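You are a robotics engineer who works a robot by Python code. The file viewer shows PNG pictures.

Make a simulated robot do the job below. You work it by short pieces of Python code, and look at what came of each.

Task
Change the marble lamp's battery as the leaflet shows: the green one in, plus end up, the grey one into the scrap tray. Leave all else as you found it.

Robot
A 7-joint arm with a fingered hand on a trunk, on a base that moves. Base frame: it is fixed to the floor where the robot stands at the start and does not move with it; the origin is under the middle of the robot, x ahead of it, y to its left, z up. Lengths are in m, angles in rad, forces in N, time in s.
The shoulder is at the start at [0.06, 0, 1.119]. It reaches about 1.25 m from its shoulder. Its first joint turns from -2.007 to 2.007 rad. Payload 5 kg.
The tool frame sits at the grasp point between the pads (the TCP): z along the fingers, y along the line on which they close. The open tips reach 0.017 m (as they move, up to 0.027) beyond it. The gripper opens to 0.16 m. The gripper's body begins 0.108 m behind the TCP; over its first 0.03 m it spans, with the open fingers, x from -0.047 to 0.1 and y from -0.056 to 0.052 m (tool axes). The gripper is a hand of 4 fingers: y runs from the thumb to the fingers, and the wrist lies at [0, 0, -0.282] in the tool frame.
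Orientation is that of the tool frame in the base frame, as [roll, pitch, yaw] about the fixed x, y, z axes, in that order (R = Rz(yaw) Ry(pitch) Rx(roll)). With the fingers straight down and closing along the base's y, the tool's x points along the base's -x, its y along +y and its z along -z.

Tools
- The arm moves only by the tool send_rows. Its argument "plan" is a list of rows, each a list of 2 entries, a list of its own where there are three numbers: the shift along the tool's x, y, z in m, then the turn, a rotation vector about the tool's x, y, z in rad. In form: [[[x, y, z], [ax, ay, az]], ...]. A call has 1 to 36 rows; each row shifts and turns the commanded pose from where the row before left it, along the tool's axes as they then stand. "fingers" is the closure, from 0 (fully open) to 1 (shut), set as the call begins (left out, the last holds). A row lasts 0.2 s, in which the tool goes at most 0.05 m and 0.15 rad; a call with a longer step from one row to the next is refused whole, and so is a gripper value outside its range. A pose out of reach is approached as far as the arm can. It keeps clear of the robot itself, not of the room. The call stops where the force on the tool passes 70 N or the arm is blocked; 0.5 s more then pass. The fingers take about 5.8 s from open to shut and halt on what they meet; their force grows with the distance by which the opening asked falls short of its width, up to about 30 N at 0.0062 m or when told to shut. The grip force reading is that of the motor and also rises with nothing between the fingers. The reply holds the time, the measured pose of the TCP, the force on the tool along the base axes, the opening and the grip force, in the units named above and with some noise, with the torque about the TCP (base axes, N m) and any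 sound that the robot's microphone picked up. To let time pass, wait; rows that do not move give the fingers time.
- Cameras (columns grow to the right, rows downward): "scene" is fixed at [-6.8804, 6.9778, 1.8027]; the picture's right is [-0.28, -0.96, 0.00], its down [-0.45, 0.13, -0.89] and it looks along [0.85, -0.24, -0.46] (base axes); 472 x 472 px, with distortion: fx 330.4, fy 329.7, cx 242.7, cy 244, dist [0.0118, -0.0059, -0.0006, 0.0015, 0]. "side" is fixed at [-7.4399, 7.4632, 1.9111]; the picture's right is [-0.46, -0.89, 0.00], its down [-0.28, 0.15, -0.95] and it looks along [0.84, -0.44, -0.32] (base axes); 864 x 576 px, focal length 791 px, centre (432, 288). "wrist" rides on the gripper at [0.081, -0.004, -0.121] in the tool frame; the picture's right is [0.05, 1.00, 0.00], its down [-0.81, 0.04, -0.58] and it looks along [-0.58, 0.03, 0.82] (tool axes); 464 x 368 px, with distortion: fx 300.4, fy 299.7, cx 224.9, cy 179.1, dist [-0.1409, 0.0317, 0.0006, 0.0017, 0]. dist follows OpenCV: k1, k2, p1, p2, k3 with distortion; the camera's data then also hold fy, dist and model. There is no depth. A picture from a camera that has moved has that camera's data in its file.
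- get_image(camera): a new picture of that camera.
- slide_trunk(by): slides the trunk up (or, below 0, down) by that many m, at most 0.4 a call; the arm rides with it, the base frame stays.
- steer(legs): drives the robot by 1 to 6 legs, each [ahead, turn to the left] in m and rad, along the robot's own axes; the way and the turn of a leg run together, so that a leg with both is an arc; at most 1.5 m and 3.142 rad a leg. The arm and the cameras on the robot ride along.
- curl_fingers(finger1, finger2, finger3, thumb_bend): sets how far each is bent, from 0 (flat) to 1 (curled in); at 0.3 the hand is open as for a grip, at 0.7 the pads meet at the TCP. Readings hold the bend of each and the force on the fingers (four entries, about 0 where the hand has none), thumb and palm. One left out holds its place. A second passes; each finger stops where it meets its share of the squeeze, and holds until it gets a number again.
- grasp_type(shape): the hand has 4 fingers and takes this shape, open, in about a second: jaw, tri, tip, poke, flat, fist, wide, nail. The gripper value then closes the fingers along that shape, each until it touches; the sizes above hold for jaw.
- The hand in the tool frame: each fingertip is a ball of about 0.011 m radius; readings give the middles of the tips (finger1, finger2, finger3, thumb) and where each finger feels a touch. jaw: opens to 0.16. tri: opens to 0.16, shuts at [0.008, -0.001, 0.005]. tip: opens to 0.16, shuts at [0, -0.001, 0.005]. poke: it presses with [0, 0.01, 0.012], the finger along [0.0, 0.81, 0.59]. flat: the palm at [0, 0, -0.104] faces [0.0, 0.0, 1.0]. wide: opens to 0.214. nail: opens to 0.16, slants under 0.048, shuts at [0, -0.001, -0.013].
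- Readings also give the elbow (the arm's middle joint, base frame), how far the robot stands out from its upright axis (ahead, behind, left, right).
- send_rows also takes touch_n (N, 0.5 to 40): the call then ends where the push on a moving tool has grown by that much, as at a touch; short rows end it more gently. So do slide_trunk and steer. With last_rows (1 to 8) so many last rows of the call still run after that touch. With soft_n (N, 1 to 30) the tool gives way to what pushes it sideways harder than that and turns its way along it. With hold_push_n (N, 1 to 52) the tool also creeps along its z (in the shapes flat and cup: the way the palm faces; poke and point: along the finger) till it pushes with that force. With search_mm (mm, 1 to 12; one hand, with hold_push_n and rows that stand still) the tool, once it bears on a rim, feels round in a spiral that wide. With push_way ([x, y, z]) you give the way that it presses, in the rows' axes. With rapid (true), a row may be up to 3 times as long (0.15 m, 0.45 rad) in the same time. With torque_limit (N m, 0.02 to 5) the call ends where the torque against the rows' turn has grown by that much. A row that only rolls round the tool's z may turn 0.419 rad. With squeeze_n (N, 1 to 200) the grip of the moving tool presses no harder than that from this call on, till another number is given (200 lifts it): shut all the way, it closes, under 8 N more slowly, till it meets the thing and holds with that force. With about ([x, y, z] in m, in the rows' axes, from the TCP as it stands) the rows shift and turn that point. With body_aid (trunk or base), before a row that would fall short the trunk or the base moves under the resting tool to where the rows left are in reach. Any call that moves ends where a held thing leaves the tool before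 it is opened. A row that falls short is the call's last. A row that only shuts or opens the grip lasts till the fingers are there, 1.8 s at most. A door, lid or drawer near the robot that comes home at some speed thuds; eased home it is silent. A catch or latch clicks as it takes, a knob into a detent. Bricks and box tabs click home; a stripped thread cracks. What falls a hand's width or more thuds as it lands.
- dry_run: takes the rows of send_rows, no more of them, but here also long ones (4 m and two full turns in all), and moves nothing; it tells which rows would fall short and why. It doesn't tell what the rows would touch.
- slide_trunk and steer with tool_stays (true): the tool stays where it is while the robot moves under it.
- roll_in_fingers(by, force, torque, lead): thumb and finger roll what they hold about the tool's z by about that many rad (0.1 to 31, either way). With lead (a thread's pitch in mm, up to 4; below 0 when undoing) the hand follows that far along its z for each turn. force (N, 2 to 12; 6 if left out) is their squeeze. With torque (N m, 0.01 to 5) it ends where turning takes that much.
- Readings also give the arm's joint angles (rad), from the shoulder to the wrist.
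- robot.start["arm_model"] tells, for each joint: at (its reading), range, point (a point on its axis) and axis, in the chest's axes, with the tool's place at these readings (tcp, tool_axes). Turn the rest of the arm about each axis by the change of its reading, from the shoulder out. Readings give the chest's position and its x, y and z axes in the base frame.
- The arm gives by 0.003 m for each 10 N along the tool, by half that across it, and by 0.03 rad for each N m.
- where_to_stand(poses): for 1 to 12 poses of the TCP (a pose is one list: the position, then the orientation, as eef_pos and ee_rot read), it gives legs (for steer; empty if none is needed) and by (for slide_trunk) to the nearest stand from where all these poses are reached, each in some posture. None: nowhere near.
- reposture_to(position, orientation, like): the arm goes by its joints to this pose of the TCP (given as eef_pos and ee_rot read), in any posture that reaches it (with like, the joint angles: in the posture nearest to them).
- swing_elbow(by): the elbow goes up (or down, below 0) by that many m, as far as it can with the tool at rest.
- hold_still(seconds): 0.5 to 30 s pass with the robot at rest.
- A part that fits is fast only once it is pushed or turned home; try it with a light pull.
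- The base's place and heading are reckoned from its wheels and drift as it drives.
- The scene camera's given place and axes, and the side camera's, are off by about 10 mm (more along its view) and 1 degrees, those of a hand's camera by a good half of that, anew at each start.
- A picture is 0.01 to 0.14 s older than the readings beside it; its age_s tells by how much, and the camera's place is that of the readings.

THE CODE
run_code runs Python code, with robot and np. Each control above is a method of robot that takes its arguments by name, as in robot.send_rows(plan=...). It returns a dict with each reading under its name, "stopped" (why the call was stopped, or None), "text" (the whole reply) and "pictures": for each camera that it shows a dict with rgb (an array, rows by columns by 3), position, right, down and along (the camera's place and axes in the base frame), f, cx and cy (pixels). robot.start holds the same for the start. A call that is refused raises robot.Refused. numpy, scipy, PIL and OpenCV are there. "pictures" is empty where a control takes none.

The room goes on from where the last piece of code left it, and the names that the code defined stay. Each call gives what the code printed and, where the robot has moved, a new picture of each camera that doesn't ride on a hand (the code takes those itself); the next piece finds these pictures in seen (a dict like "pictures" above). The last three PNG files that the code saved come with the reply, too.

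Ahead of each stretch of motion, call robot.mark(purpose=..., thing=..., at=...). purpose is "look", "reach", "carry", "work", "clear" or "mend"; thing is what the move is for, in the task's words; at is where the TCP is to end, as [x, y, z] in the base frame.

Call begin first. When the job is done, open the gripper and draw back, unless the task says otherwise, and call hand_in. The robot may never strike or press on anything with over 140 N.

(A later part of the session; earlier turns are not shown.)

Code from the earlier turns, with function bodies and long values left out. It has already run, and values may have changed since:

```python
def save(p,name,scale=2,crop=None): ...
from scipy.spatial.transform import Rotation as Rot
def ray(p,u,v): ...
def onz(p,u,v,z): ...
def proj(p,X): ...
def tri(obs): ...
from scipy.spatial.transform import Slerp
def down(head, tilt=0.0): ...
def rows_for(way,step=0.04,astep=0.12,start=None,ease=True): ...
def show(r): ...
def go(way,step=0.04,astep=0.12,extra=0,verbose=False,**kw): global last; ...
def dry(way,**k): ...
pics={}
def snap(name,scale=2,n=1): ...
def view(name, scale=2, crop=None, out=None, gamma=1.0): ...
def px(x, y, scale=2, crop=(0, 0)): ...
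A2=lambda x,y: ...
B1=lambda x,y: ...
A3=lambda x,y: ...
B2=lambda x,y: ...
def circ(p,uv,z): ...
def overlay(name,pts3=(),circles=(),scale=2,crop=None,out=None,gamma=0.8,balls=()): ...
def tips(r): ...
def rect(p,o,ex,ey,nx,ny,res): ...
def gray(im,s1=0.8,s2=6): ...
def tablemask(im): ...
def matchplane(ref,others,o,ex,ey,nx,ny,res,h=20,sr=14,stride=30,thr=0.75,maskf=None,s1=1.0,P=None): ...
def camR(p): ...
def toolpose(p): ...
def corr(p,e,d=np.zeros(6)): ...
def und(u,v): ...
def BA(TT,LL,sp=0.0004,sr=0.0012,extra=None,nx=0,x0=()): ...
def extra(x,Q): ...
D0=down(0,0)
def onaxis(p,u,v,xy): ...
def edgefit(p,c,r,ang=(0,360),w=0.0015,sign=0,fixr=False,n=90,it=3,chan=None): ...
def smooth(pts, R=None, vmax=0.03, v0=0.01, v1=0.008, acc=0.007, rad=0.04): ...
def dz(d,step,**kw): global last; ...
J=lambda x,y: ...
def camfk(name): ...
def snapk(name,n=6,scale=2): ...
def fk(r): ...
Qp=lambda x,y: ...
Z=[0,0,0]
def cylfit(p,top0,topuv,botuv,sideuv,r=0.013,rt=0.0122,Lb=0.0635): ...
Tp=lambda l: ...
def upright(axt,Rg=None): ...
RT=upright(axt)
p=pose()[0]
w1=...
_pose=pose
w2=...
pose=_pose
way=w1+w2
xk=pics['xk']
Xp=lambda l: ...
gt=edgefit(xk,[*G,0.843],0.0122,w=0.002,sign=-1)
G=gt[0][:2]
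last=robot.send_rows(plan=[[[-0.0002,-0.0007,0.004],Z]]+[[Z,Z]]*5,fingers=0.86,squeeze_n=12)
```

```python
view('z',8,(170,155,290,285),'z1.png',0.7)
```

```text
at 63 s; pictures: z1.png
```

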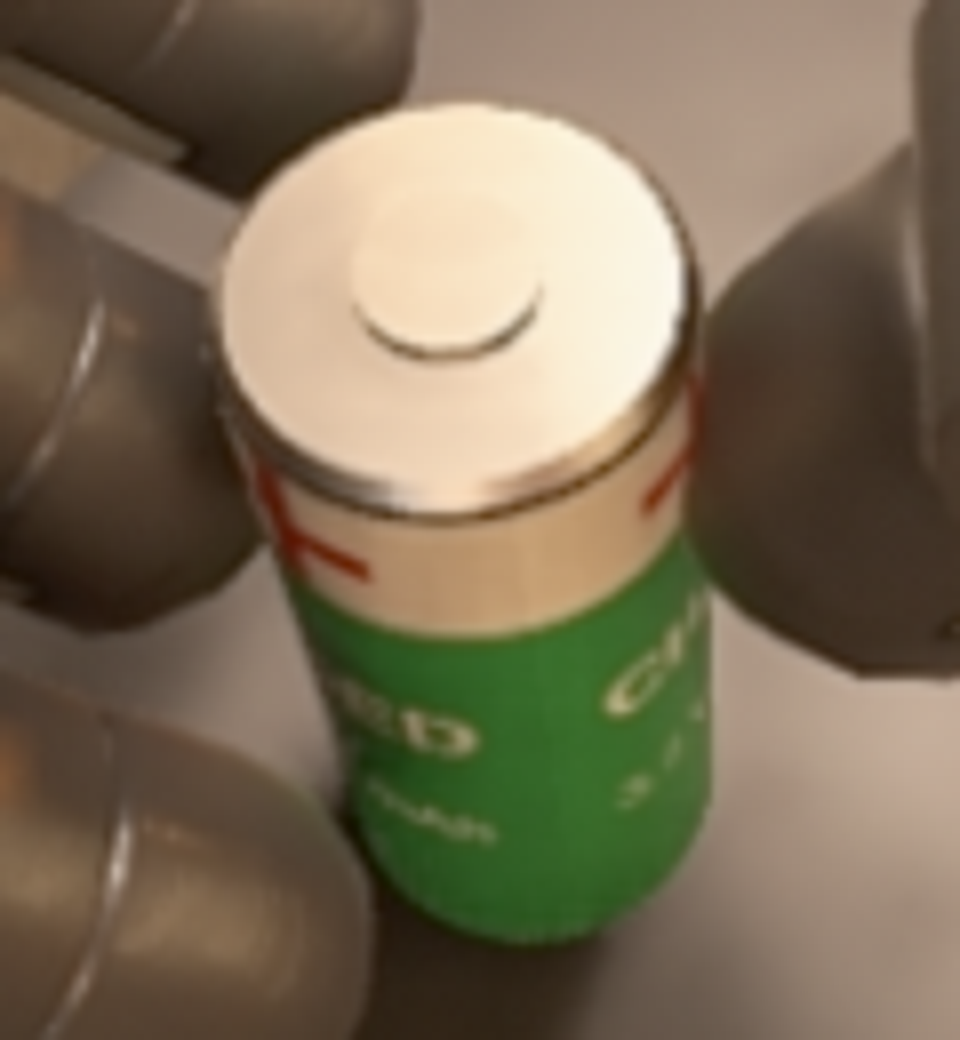

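```python
Zp=lambda l:[px(x,y,8,(170,155)) for x,y in l]
T,ax,er=cylfit(pics['zk'],[0.525,-0.241,0.8438],Zp([(222,300),(270,183),(360,120),(465,103),(580,133),(655,200),(685,290),(640,398),(550,463),(350,470),(265,410)]),Zp([(372,860),(440,920),(535,945),(630,915),(700,832)]),Zp([(280,570),(322,700),(712,620),(712,760)]))
p,R=pose();axt=R.inv().apply(ax);bott=R.inv().apply(T-0.0635*ax-p);print(T,ax,er,R.inv().apply(T-p),axt,bott)
RG=upright(axt);SK=np.array([0.585,-0.1405])
tgt=np.array([*SK,0.857])-RG.apply(bott);print(tgt)
way=smooth([[p[0],p[1],0.93],[*tgt[:2],0.93],tgt],R=RG,vmax=0.025,v0=0.006,v1=0.006,acc=0.004,rad=[0.05,0.02])
dry(way,step=0.05)
robot.mark(purpose='carry',thing='green battery',at=(tgt-[0,0,0.037]).tolist())
go(way,step=0.05,verbose=True)
snapk('A');print(pose()[0]);view('A',8,(170,155,290,310),'A1.png',0.7)
```

```text
[ 0.5251 -0.2417  0.8435] [0.0066 0.0752 0.9971] 0.00018464052786656214 [-0.0001  0.003  -0.0102] [-0.0063  0.0698 -0.9975] [ 0.0003 -0.0014  0.0531]
[ 0.585  -0.1428  0.9101]
every row is in reach
fingertips at the last pose, as now bent (base frame): [[0.555, -0.126, 0.907], [0.585, -0.119, 0.907], [0.615, -0.124, 0.909], [0.585, -0.163, 0.908]]
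time_s: 66.6
eef_pos: [0.5841, -0.1418, 0.9102]
ee_rot: [3.071, 0.009, -3.138]
wrist_force: [-0.4, -0.1, -0.4]
torque: [0.0, 0.03, 0.01]
gripper_width: 0.0212
grip_force: 1.0
shape: jaw
bend: [0.66, 0.64, 0.64, 0.64]
finger forces: [0.1, 1.0, 0.0, 0.0, 1.1, 0.1]
fingertips: [[0.0305, 0.0192, 0.0067], [0.0, 0.0213, 0.007], [-0.0299, 0.0223, 0.0066], [0.0007, -0.0245, 0.0033]]
touch: [-, [0.0002, 0.0119, 0.007], -, [0.0001, -0.0131, 0.0057]]
joint angles: [0.922, 0.572, 0.761, 2.103, -0.511, 0.679, -1.407]
elbow: [0.2649, -0.218, 1.5208]
joints allow a turn about the tool's z of: [5.934, -2.094]
trunk travel left (down, up): [-0.473, 0.517]
robot x, y, heading: [-0.0048, 0.0009, -0.004]
stands out: [0.644, 0.31, 0.35, 0.35]
chest position: [-0.0007, 0.0001, 1.1181]
chest axes: [[1.0, 0.0, -0.0001], [0.0, 1.0, 0.0001], [0.0001, -0.0001, 1.0]]
[ 0.584  -0.1423  0.9098]
at 67 s; pictures: scene, side, A.png, A1.png
```

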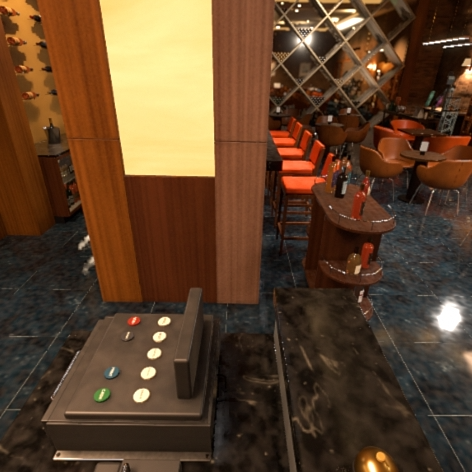

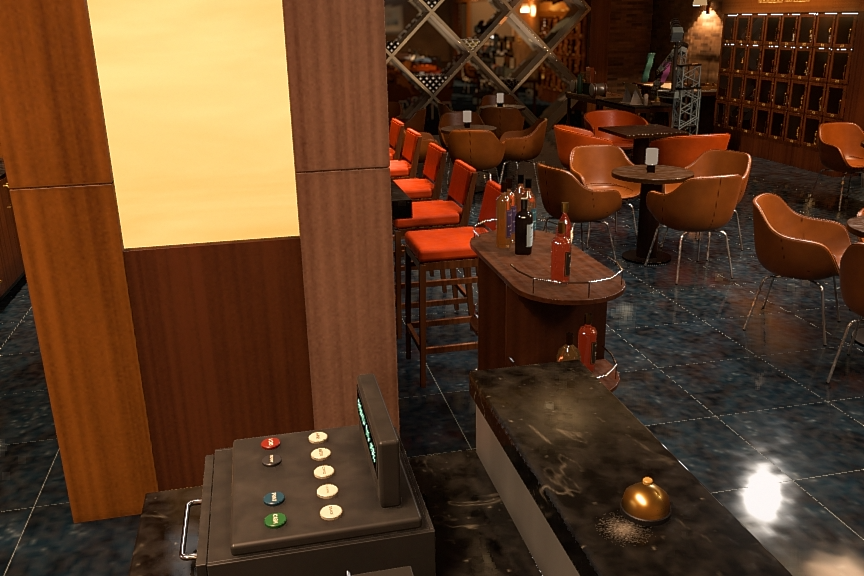

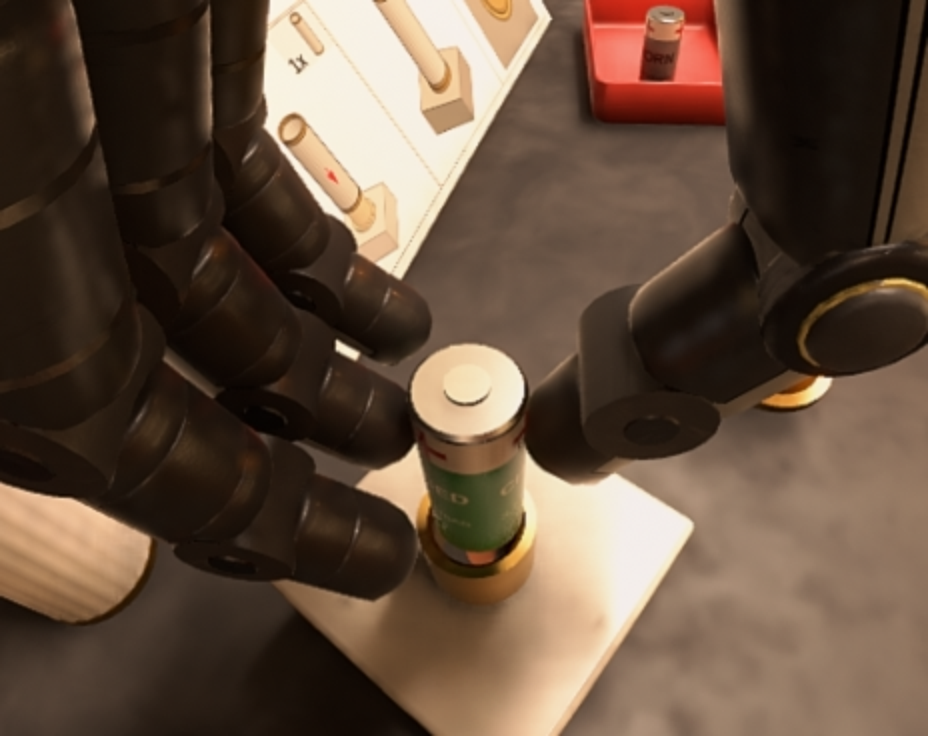

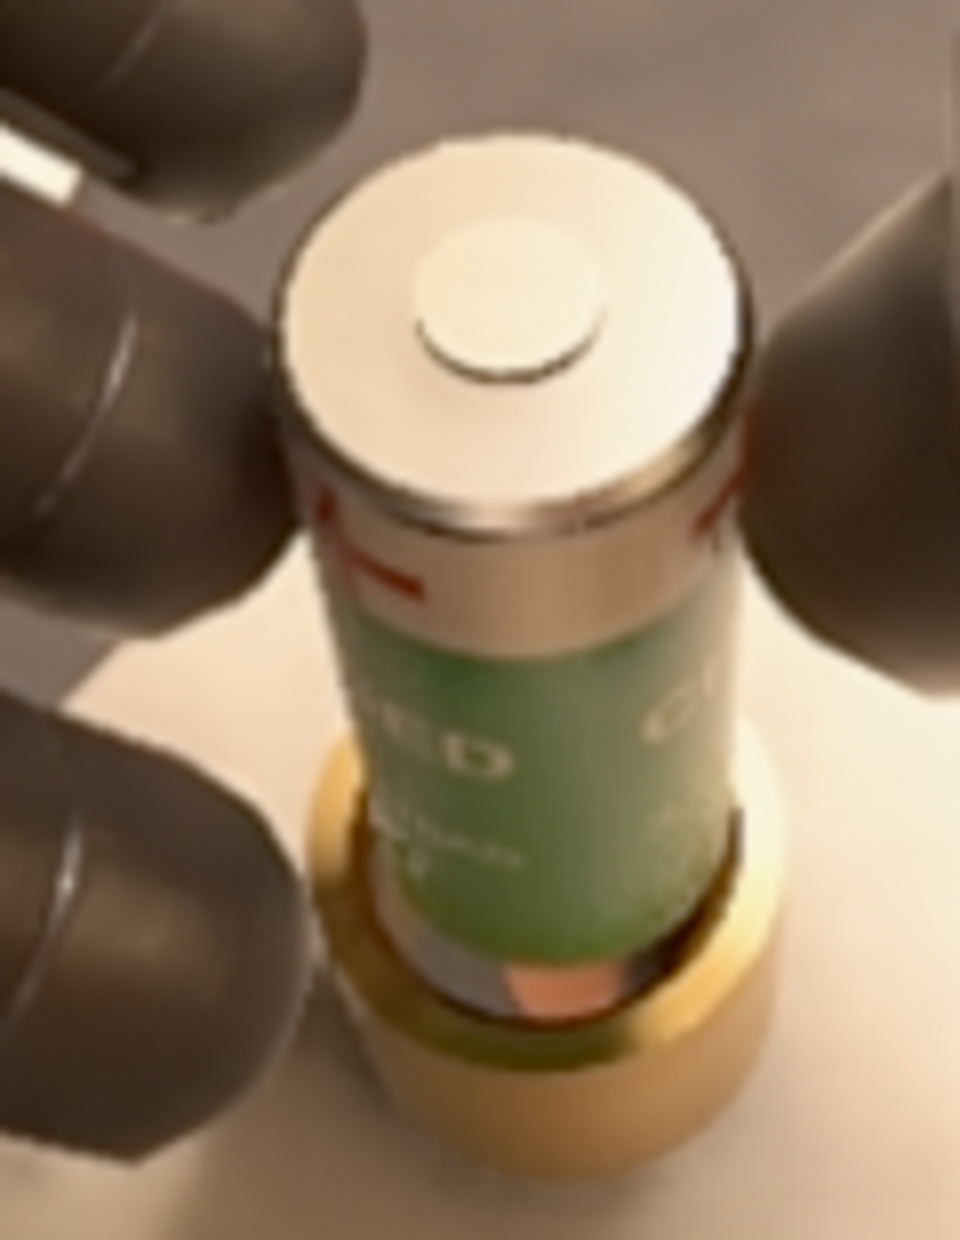

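```python
Ak=pics['Ak']
T,ax,er=cylfit(Ak,[0.584,-0.143,0.9185],Zp([(286,325),(330,213),(420,150),(520,133),(630,160),(710,230),(739,320),(695,425),(605,488),(410,490),(325,428)]),Zp([(400,885),(465,942),(555,966),(650,938),(718,860)]),Zp([(315,570),(345,700),(742,600),(733,760)]))
p,R=pose();axt=R.inv().apply(ax);Bw=T-0.0635*ax;bott=R.inv().apply(Bw-p);print(T,ax,er,'foot',Bw,R.inv().apply(T-p),axt,bott)
for z in (0.847,0.848):
    print(circ(Ak,Zp([(340,742),(305,850),(340,965),(440,1048),(545,1070),(660,1040),(755,955),(792,840)]),z),circ(Ak,Zp([(354,840),(380,935),(460,1005),(545,1025),(640,1002),(715,935),(746,840)]),z))
print(circ(Ak,Zp([(390,1050),(460,1145),(565,1180),(670,1155),(745,1085),(775,1000)]),0.818))
```

```text
[ 0.5844 -0.1429  0.9172] [ 0.0156 -0.0252  0.9996] 0.00016466118898944175 foot [ 0.5834 -0.1413  0.8537] [-0.0005 -0.0001 -0.0074] [-0.0218  0.046  -0.9987] [ 0.0009 -0.003   0.056 ]
(array([ 0.5835, -0.1404,  0.0187]), np.float64(0.00013325324428989404)) (array([ 0.5835, -0.1405,  0.0152]), np.float64(4.1462307290328766e-05))
(array([ 0.5831, -0.1405,  0.0186]), np.float64(0.0001324911393036496)) (array([ 0.5831, -0.1406,  0.0151]), np.float64(4.1225175119189826e-05))
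(array([ 0.5815, -0.1411,  0.0172]), np.float64(6.007575406776712e-05))
at 67 s; pictures: none, as the robot has not moved
```

```python
SK=np.array([0.5833,-0.1405]);RG2=upright(axt);sl=Slerp([0,1],Rot.concatenate([R,RG2]))
way=[]
for i,z in enumerate(np.linspace(Bw[2],0.8165,12)[1:]):
    Ri=sl(min(1,(i+1)/6));way.append((np.array([*SK,z])-Ri.apply(bott),Ri))
robot.mark(purpose='carry',thing='green battery',at=way[-1][0].tolist())
go(way,step=0.05,touch_n=2.2,verbose=True)
snapk('B');print(pose()[0]);view('B',8,(170,155,290,310),'B1.png',0.7)
for z in (0.882,0.884): print(edgefit(pics['Bk'],[*SK,z],0.0122,w=0.0015,sign=-1))
```

```text
time_s: 69.6
eef_pos: [0.5847, -0.1386, 0.8753]
ee_rot: [3.09, 0.019, 3.138]
wrist_force: [0.0, -0.1, 0.2]
torque: [0.01, 0.0, 0.02]
gripper_width: 0.0211
grip_force: 0.7
shape: jaw
bend: [0.66, 0.65, 0.64, 0.64]
finger forces: [0.1, 1.1, 0.0, 0.1, 1.1, 0.0]
fingertips: [[0.0305, 0.0192, 0.0067], [0.0, 0.0213, 0.007], [-0.0299, 0.0223, 0.0066], [-0.0003, -0.0255, 0.0047]]
touch: [-, [0.0001, 0.0122, 0.005], -, [0.0002, -0.0131, 0.0045]]
joint angles: [0.848, 0.606, 0.681, 2.129, -0.585, 0.593, -1.328]
elbow: [0.2869, -0.2166, 1.5113]
joints allow a turn about the tool's z of: [5.934, -2.094]
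trunk travel left (down, up): [-0.473, 0.517]
robot x, y, heading: [-0.0048, 0.0009, -0.004]
stands out: [0.642, 0.31, 0.35, 0.35]
chest position: [-0.0007, 0.0001, 1.1181]
chest axes: [[1.0, 0.0, -0.0001], [0.0, 1.0, 0.0001], [0.0001, -0.0001, 1.0]]
stopped in row 11: the force on the tool changed by as much as was asked; the commanded pose now lies on the row's line, as far along as the tool got
[ 0.5833 -0.1393  0.8738]
(array([ 0.5835, -0.1399,  0.882 ]), 0.01215, 8e-05, 66)
(array([ 0.5824, -0.14  ,  0.884 ]), 0.01211, 0.00014, 73)
at 70 s; pictures: scene, side, B.png, B1.png
```

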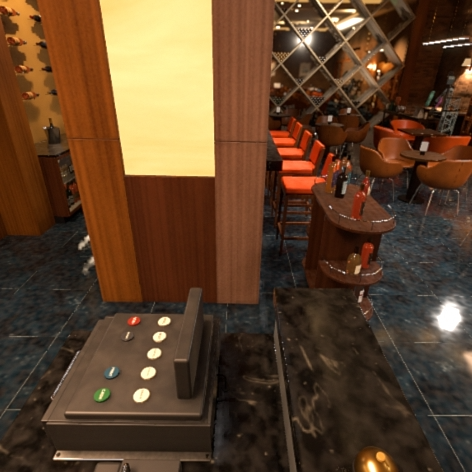

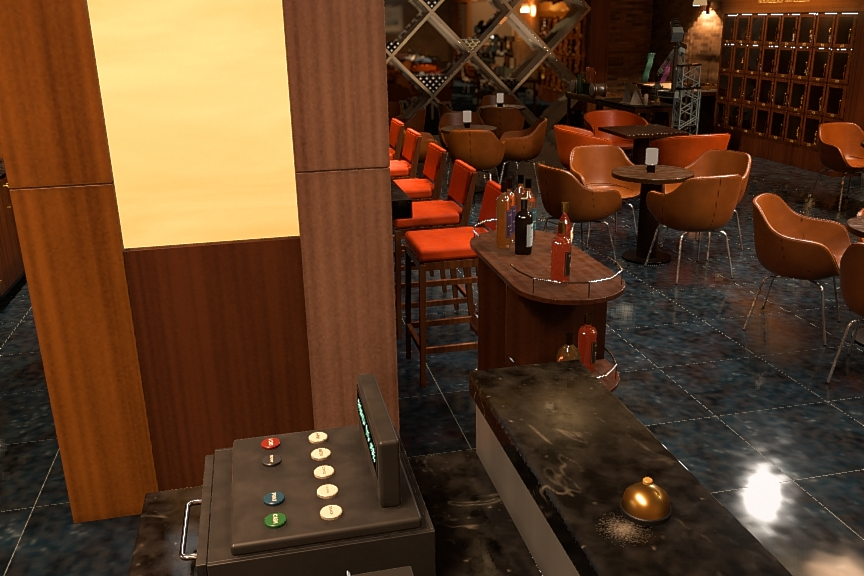

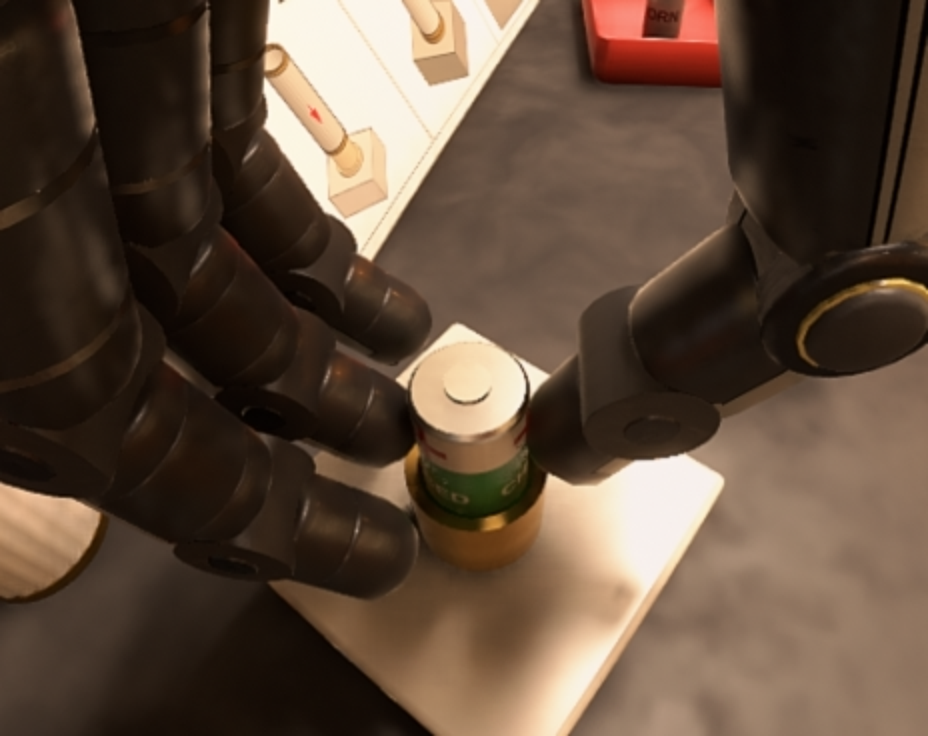

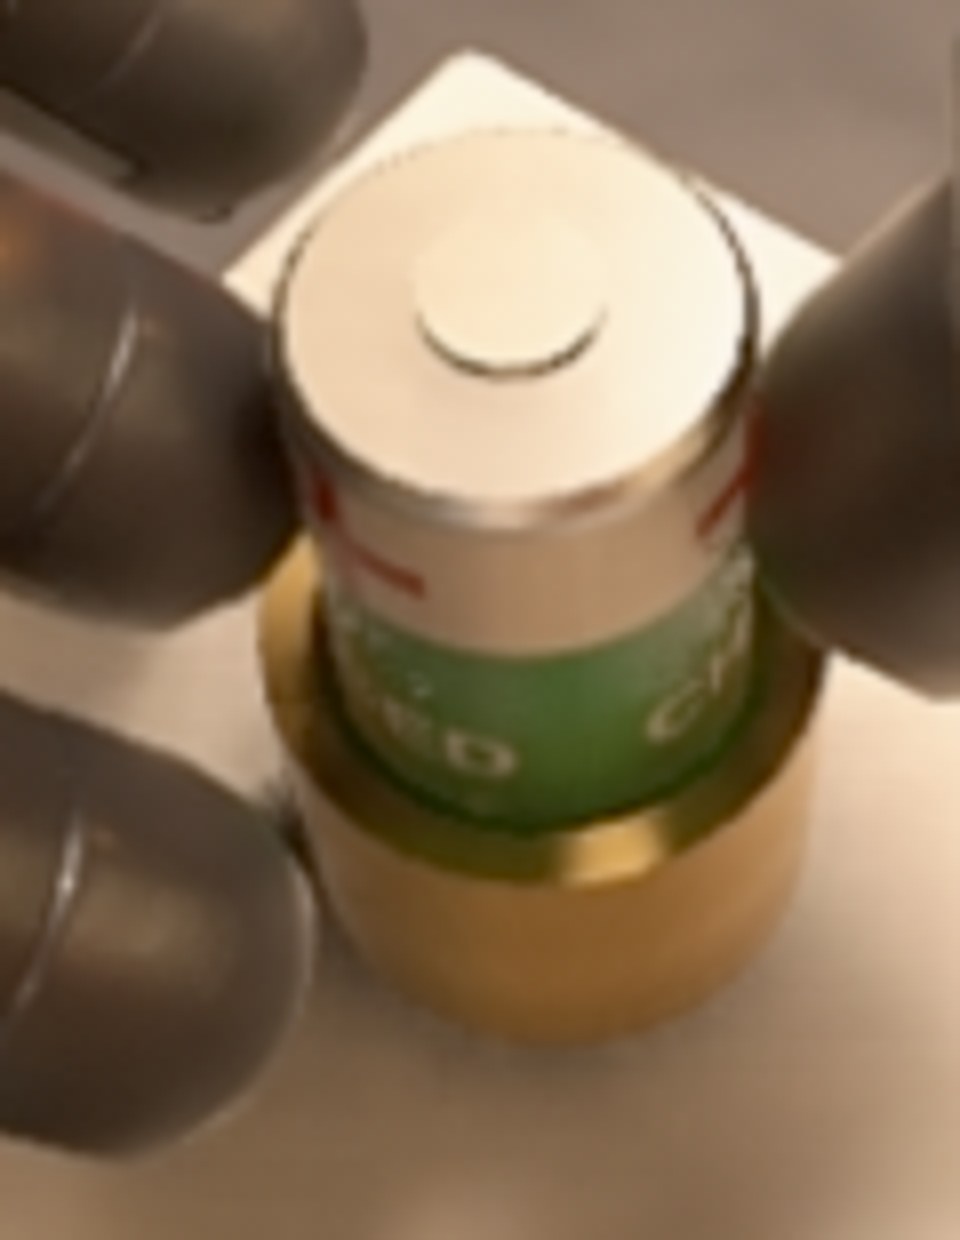

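```python
Bk=pics['Bk'];print('socket',circ(Bk,Zp([(258,630),(290,745),(400,848),(540,886),(680,850),(780,768),(826,660)]),0.848))
robot.mark(purpose='clear',thing='green battery',at=[*SK,0.93])
go([],extra=1,fingers=0.70)
snapk('C')
U=np.array([0.6985,-0.2785]);p=pose()[0]
if last['gripper_width']>0.036:
    robot.mark(purpose='reach',thing='light unit',at=[*U,0.829])
    go(smooth([[p[0],p[1],0.945],[*U,0.945],[*U,0.85]],rad=0.03,vmax=0.03,acc=0.005),step=0.05,fingers=0.56)
    snapk('D');print(pose()[0]);print(edgefit(pics['Dk'],[*U,0.854],0.0218,w=0.0025))
```

```text
socket (array([ 0.5831, -0.1401,  0.0184]), np.float64(0.00011879261128900381))
{'stopped': None, 'time_s': 71.2, 'eef_pos': [0.5847, -0.1386, 0.8753], 'ee_rot': [3.09, 0.019, 3.138], 'wrist_force': [0.5, -0.3, 0.7], 'torque': [0.01, 0.02, 0.02], 'gripper_width': 0.0472, 'grip_force': 0.0, 'finger forces': [0.0, 0.0, 0.0, 0.0, 0.0, 0.0], 'joint angles': [0.848, 0.606, 0.681, 2.129, -0.585, 0.593, -1.328]}
{'stopped': None, 'time_s': 74.6, 'eef_pos': [0.7005, -0.2792, 0.8508], 'ee_rot': [-3.136, 0.002, 3.141], 'wrist_force': [-0.4, -0.1, -0.4], 'torque': [0.0, -0.01, 0.03], 'gripper_width': 0.0696, 'grip_force': 0.0, 'finger forces': [0.0, 0.0, 0.0, 0.0, 0.0, 0.0], 'joint angles': [0.843, 0.84, 0.62, 1.702, -0.642, 0.812, -1.494]}
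[ 0.6998 -0.2783  0.8507]
(array([ 0.6976, -0.2768,  0.854 ]), 0.02143, 1e-05, 78)
at 75 s; pictures: scene, side, C.png, D.png
```

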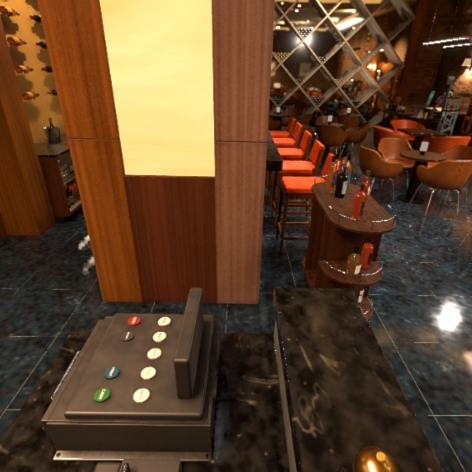

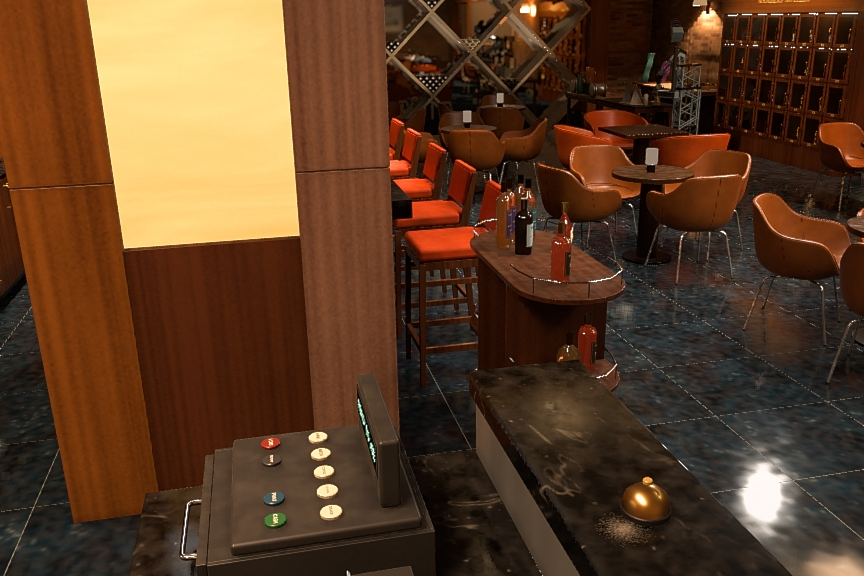

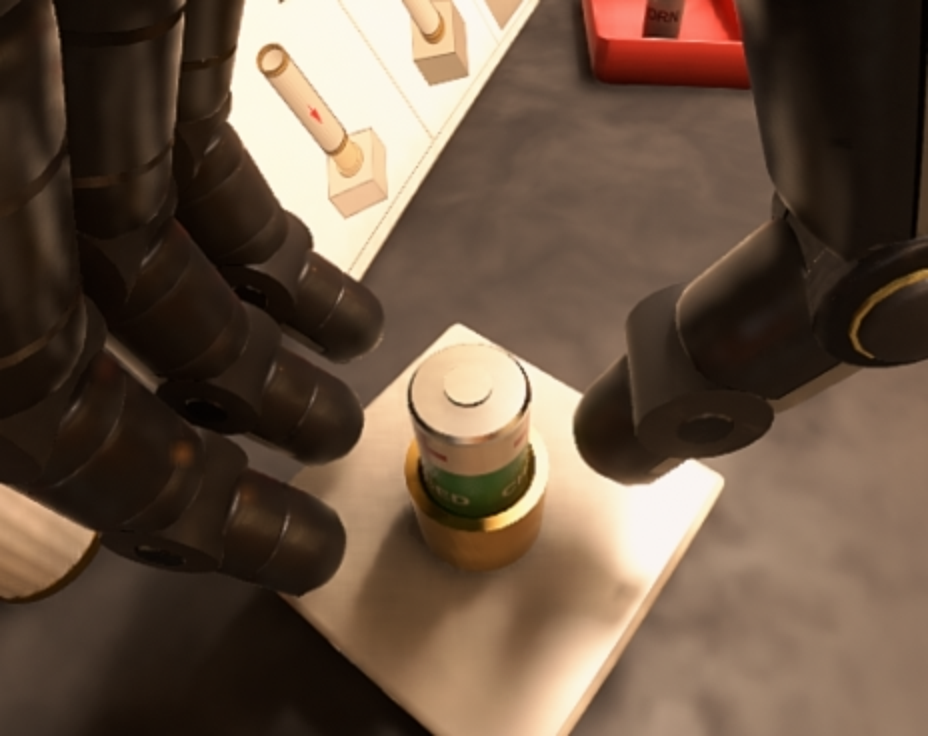

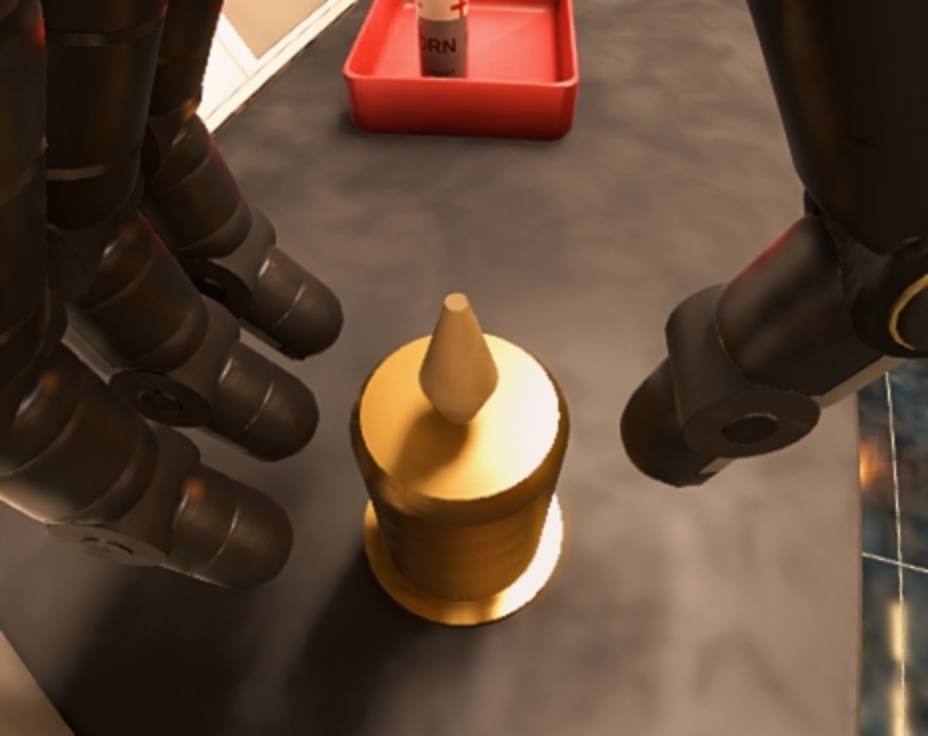

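```python
U=np.array([0.6985,-0.2772])
go(smooth([[*U,0.84],[*U,0.828]],R=pose()[1],vmax=0.008,v0=0.006,v1=0.005,acc=0.003),step=0.05,fingers=0.62)
snapk('E');print(pose()[0]);print(edgefit(pics['Ek'],[*U,0.854],0.0218,w=0.0025))
go([],extra=14,fingers=1.0,squeeze_n=24,verbose=True)
snapk('F');print(pose()[0]);print(edgefit(pics['Fk'],[*U,0.854],0.0218,w=0.0025))
view('F',5,(150,80,310,315),'F1.png',0.7)
```

```text
{'stopped': None, 'time_s': 75.9, 'eef_pos': [0.6983, -0.2768, 0.8294], 'ee_rot': [-3.136, 0.002, 3.141], 'wrist_force': [-0.4, 0.2, -0.3], 'torque': [0.01, 0.01, 0.06], 'gripper_width': 0.0594, 'grip_force': 0.2, 'finger forces': [0.0, 0.0, 0.0, 0.0, 0.1, 0.0], 'joint angles': [0.829, 0.864, 0.597, 1.71, -0.661, 0.777, -1.478]}
[ 0.6976 -0.2773  0.8283]
(array([ 0.6973, -0.2773,  0.854 ]), 0.02141, 1e-05, 73)
time_s: 81.2
eef_pos: [0.6986, -0.2779, 0.8286]
ee_rot: [-3.138, 0.003, 3.141]
wrist_force: [0.3, 1.3, 0.8]
mean force: [-0.15, 0.21, 0.1]
torque: [0.03, -0.04, 0.03]
gripper_width: 0.0308
grip_force: 17.0
shape: jaw
bend: [0.71, 0.59, 0.68, 0.59]
finger forces: [4.1, 5.4, 5.7, 0.0, 14.3, 0.0]
fingertips: [[0.0299, 0.0091, 0.0064], [0.0, 0.0314, 0.0063], [-0.0299, 0.0133, 0.0057], [0.0001, -0.0333, 0.0039]]
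touch: [[0.0217, 0.0055, 0.0061], [-0.0006, 0.0245, 0.0064], [-0.0227, 0.0088, 0.0059], [0.0004, -0.0239, 0.0044]]
joint angles: [0.831, 0.866, 0.597, 1.71, -0.66, 0.775, -1.48]
elbow: [0.3487, -0.2813, 1.4128]
joints allow a turn about the tool's z of: [5.76, -1.745]
trunk travel left (down, up): [-0.473, 0.517]
robot x, y, heading: [-0.0048, 0.0009, -0.004]
stands out: [0.756, 0.31, 0.35, 0.367]
chest position: [-0.0007, 0.0001, 1.118]
chest axes: [[1.0, 0.0, -0.0001], [0.0, 1.0, 0.0001], [0.0001, -0.0001, 1.0]]
[ 0.6973 -0.2779  0.8269]
(array([ 0.6968, -0.278 ,  0.854 ]), 0.02126, 6e-05, 78)
at 81 s; pictures: scene, side, E.png, F.png, F1.png
```

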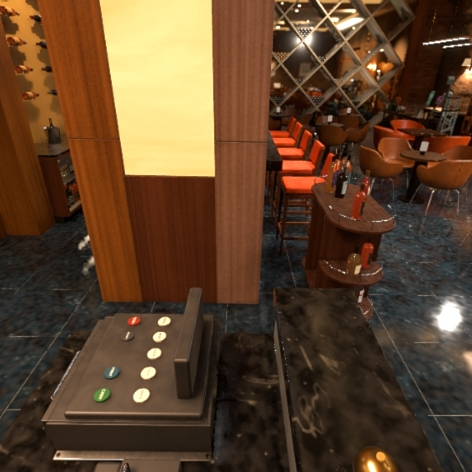

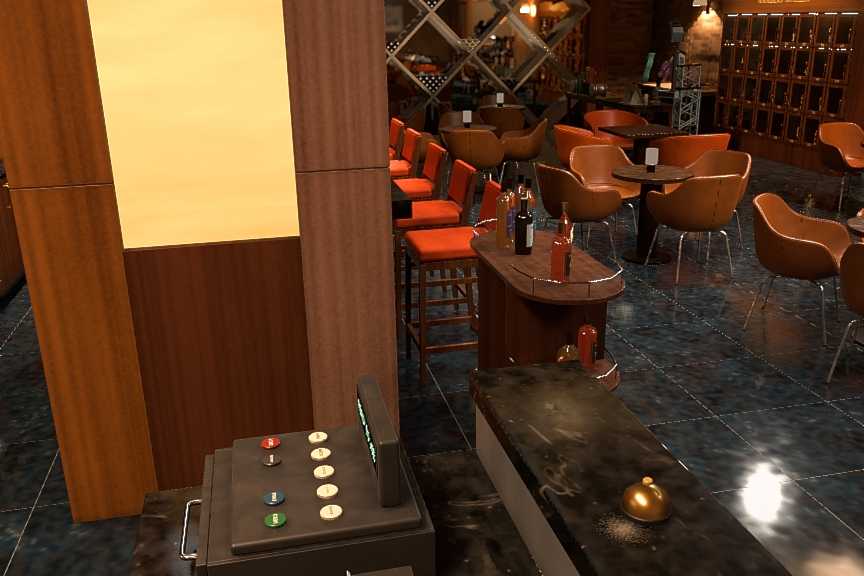

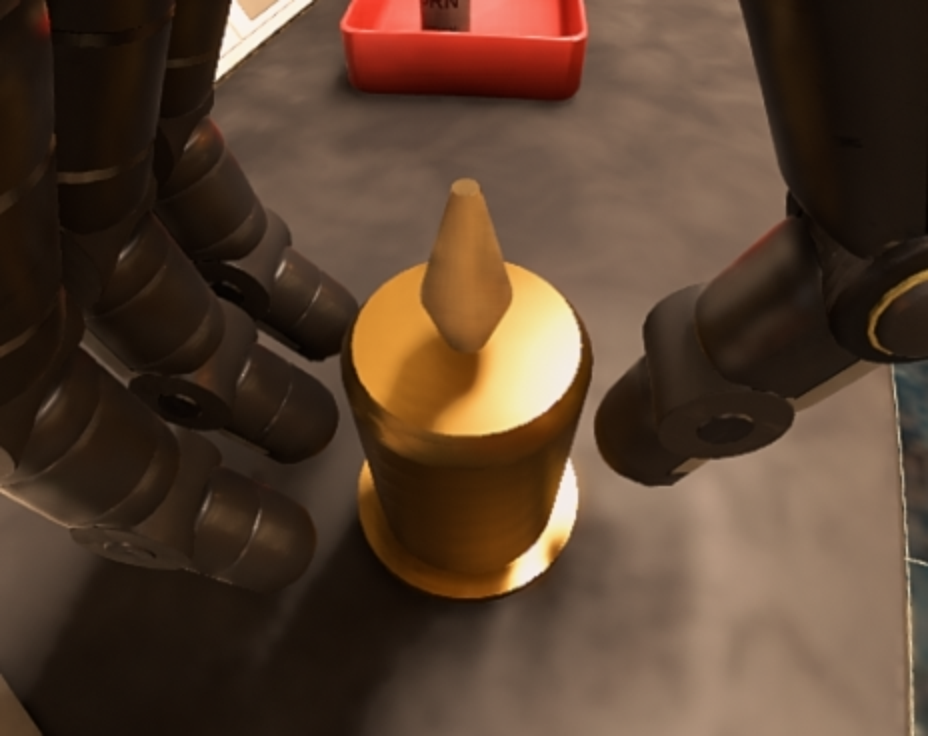

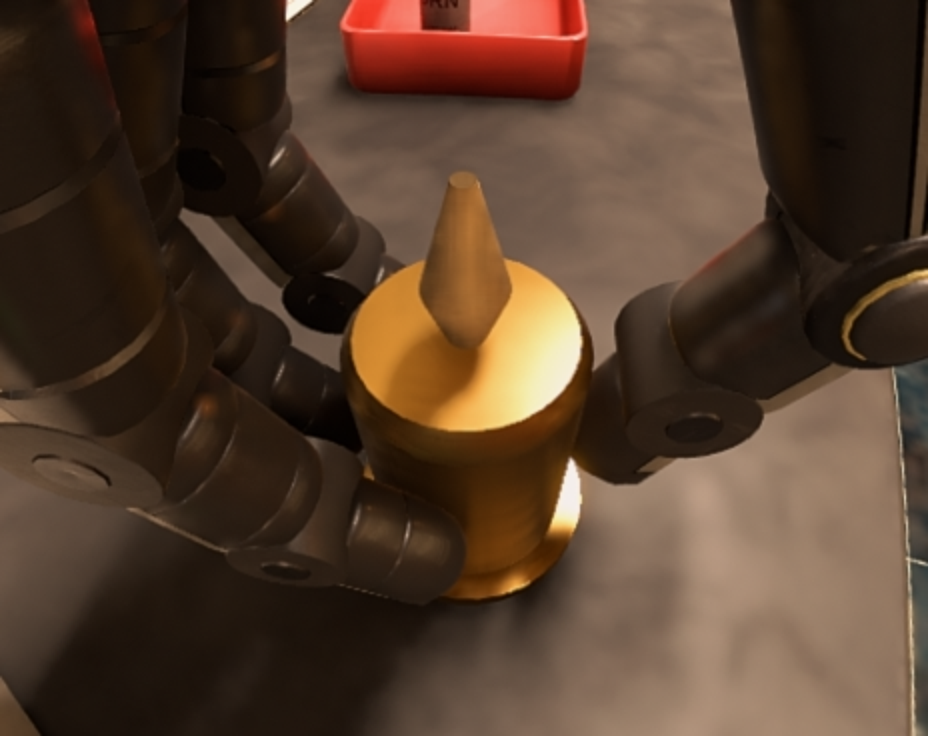

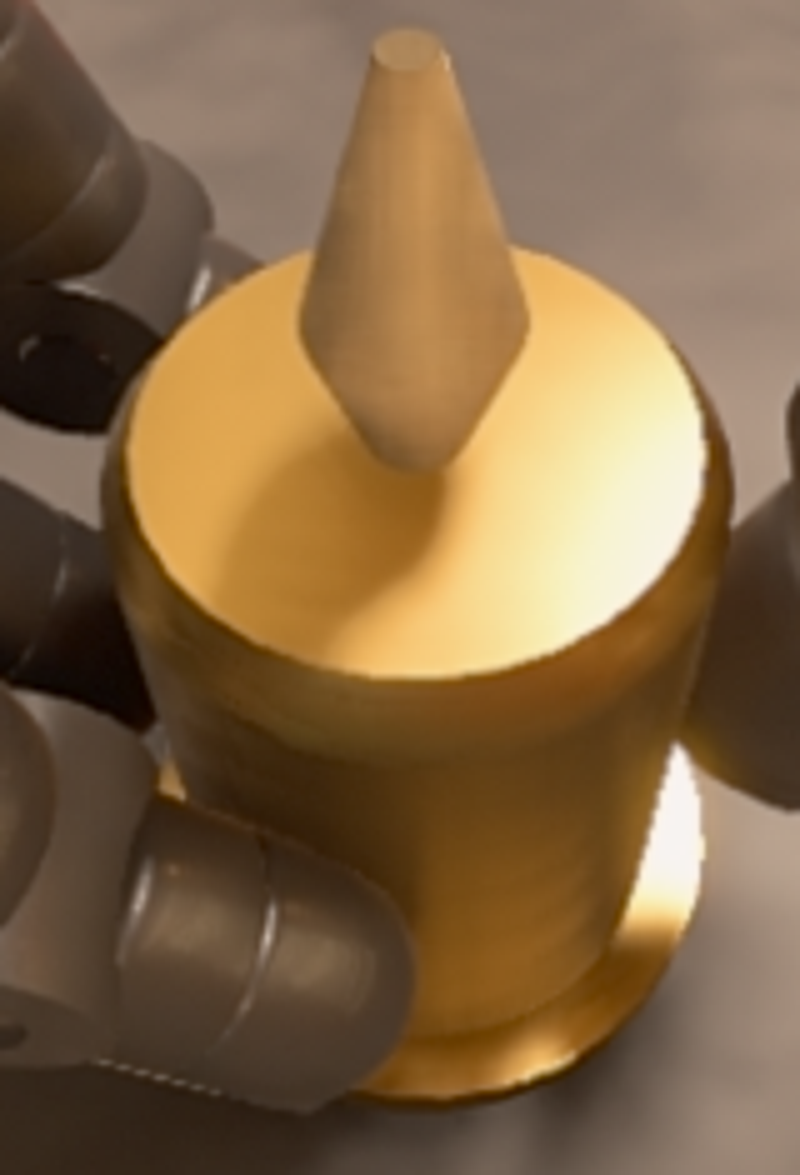

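```python
p=pose()[0];RU=Rot.from_rotvec([0.018,0,0])*D0
tgt=np.array([SK[0],SK[1]+0.0005,0.905])
way=smooth([[p[0],p[1],0.965],[*tgt[:2],0.965],tgt],R=RU,vmax=0.028,v0=0.007,v1=0.006,acc=0.004,rad=[0.06,0.022])
dry(way,step=0.05)
robot.mark(purpose='carry',thing='light unit',at=[*SK,0.868])
go(way,step=0.05,verbose=True)
snapk('G');print(pose()[0]);view('G',5,(150,80,310,315),'G1.png',0.7);view('E',5,(150,80,310,315),'E1.png',0.7)
```

```text
every row is in reach
fingertips at the last pose, as now bent (base frame): [[0.554, -0.131, 0.901], [0.584, -0.108, 0.901], [0.614, -0.126, 0.901], [0.584, -0.174, 0.902]]
time_s: 85.2
eef_pos: [0.5837, -0.1402, 0.9064]
ee_rot: [3.13, 0.001, -3.141]
wrist_force: [-0.3, -0.5, -2.4]
torque: [-0.02, 0.0, 0.02]
gripper_width: 0.0298
grip_force: 24.4
shape: jaw
bend: [0.71, 0.59, 0.69, 0.59]
finger forces: [5.2, 7.9, 7.6, 0.0, 20.1, 0.1]
fingertips: [[0.0299, 0.0091, 0.0064], [0.0, 0.0314, 0.0063], [-0.03, 0.013, 0.0065], [0.0004, -0.0332, 0.004]]
touch: [[0.0225, 0.0052, 0.006], [-0.0005, 0.0242, 0.0056], [-0.0245, 0.0092, 0.0054], [0.0011, -0.0236, 0.0027]]
joint angles: [0.843, 0.548, 0.698, 2.119, -0.555, 0.665, -1.337]
elbow: [0.2747, -0.1962, 1.5274]
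joints allow a turn about the tool's z of: [5.76, -2.094]
trunk travel left (down, up): [-0.473, 0.517]
robot x, y, heading: [-0.0048, 0.0009, -0.004]
stands out: [0.646, 0.31, 0.35, 0.35]
chest position: [-0.0007, 0.0001, 1.1185]
chest axes: [[1.0, 0.0, -0.0001], [0.0, 1.0, 0.0001], [0.0001, -0.0001, 1.0]]
[ 0.5814 -0.1401  0.9056]
at 85 s; pictures: scene, side, G.png, G1.png, E1.png
```

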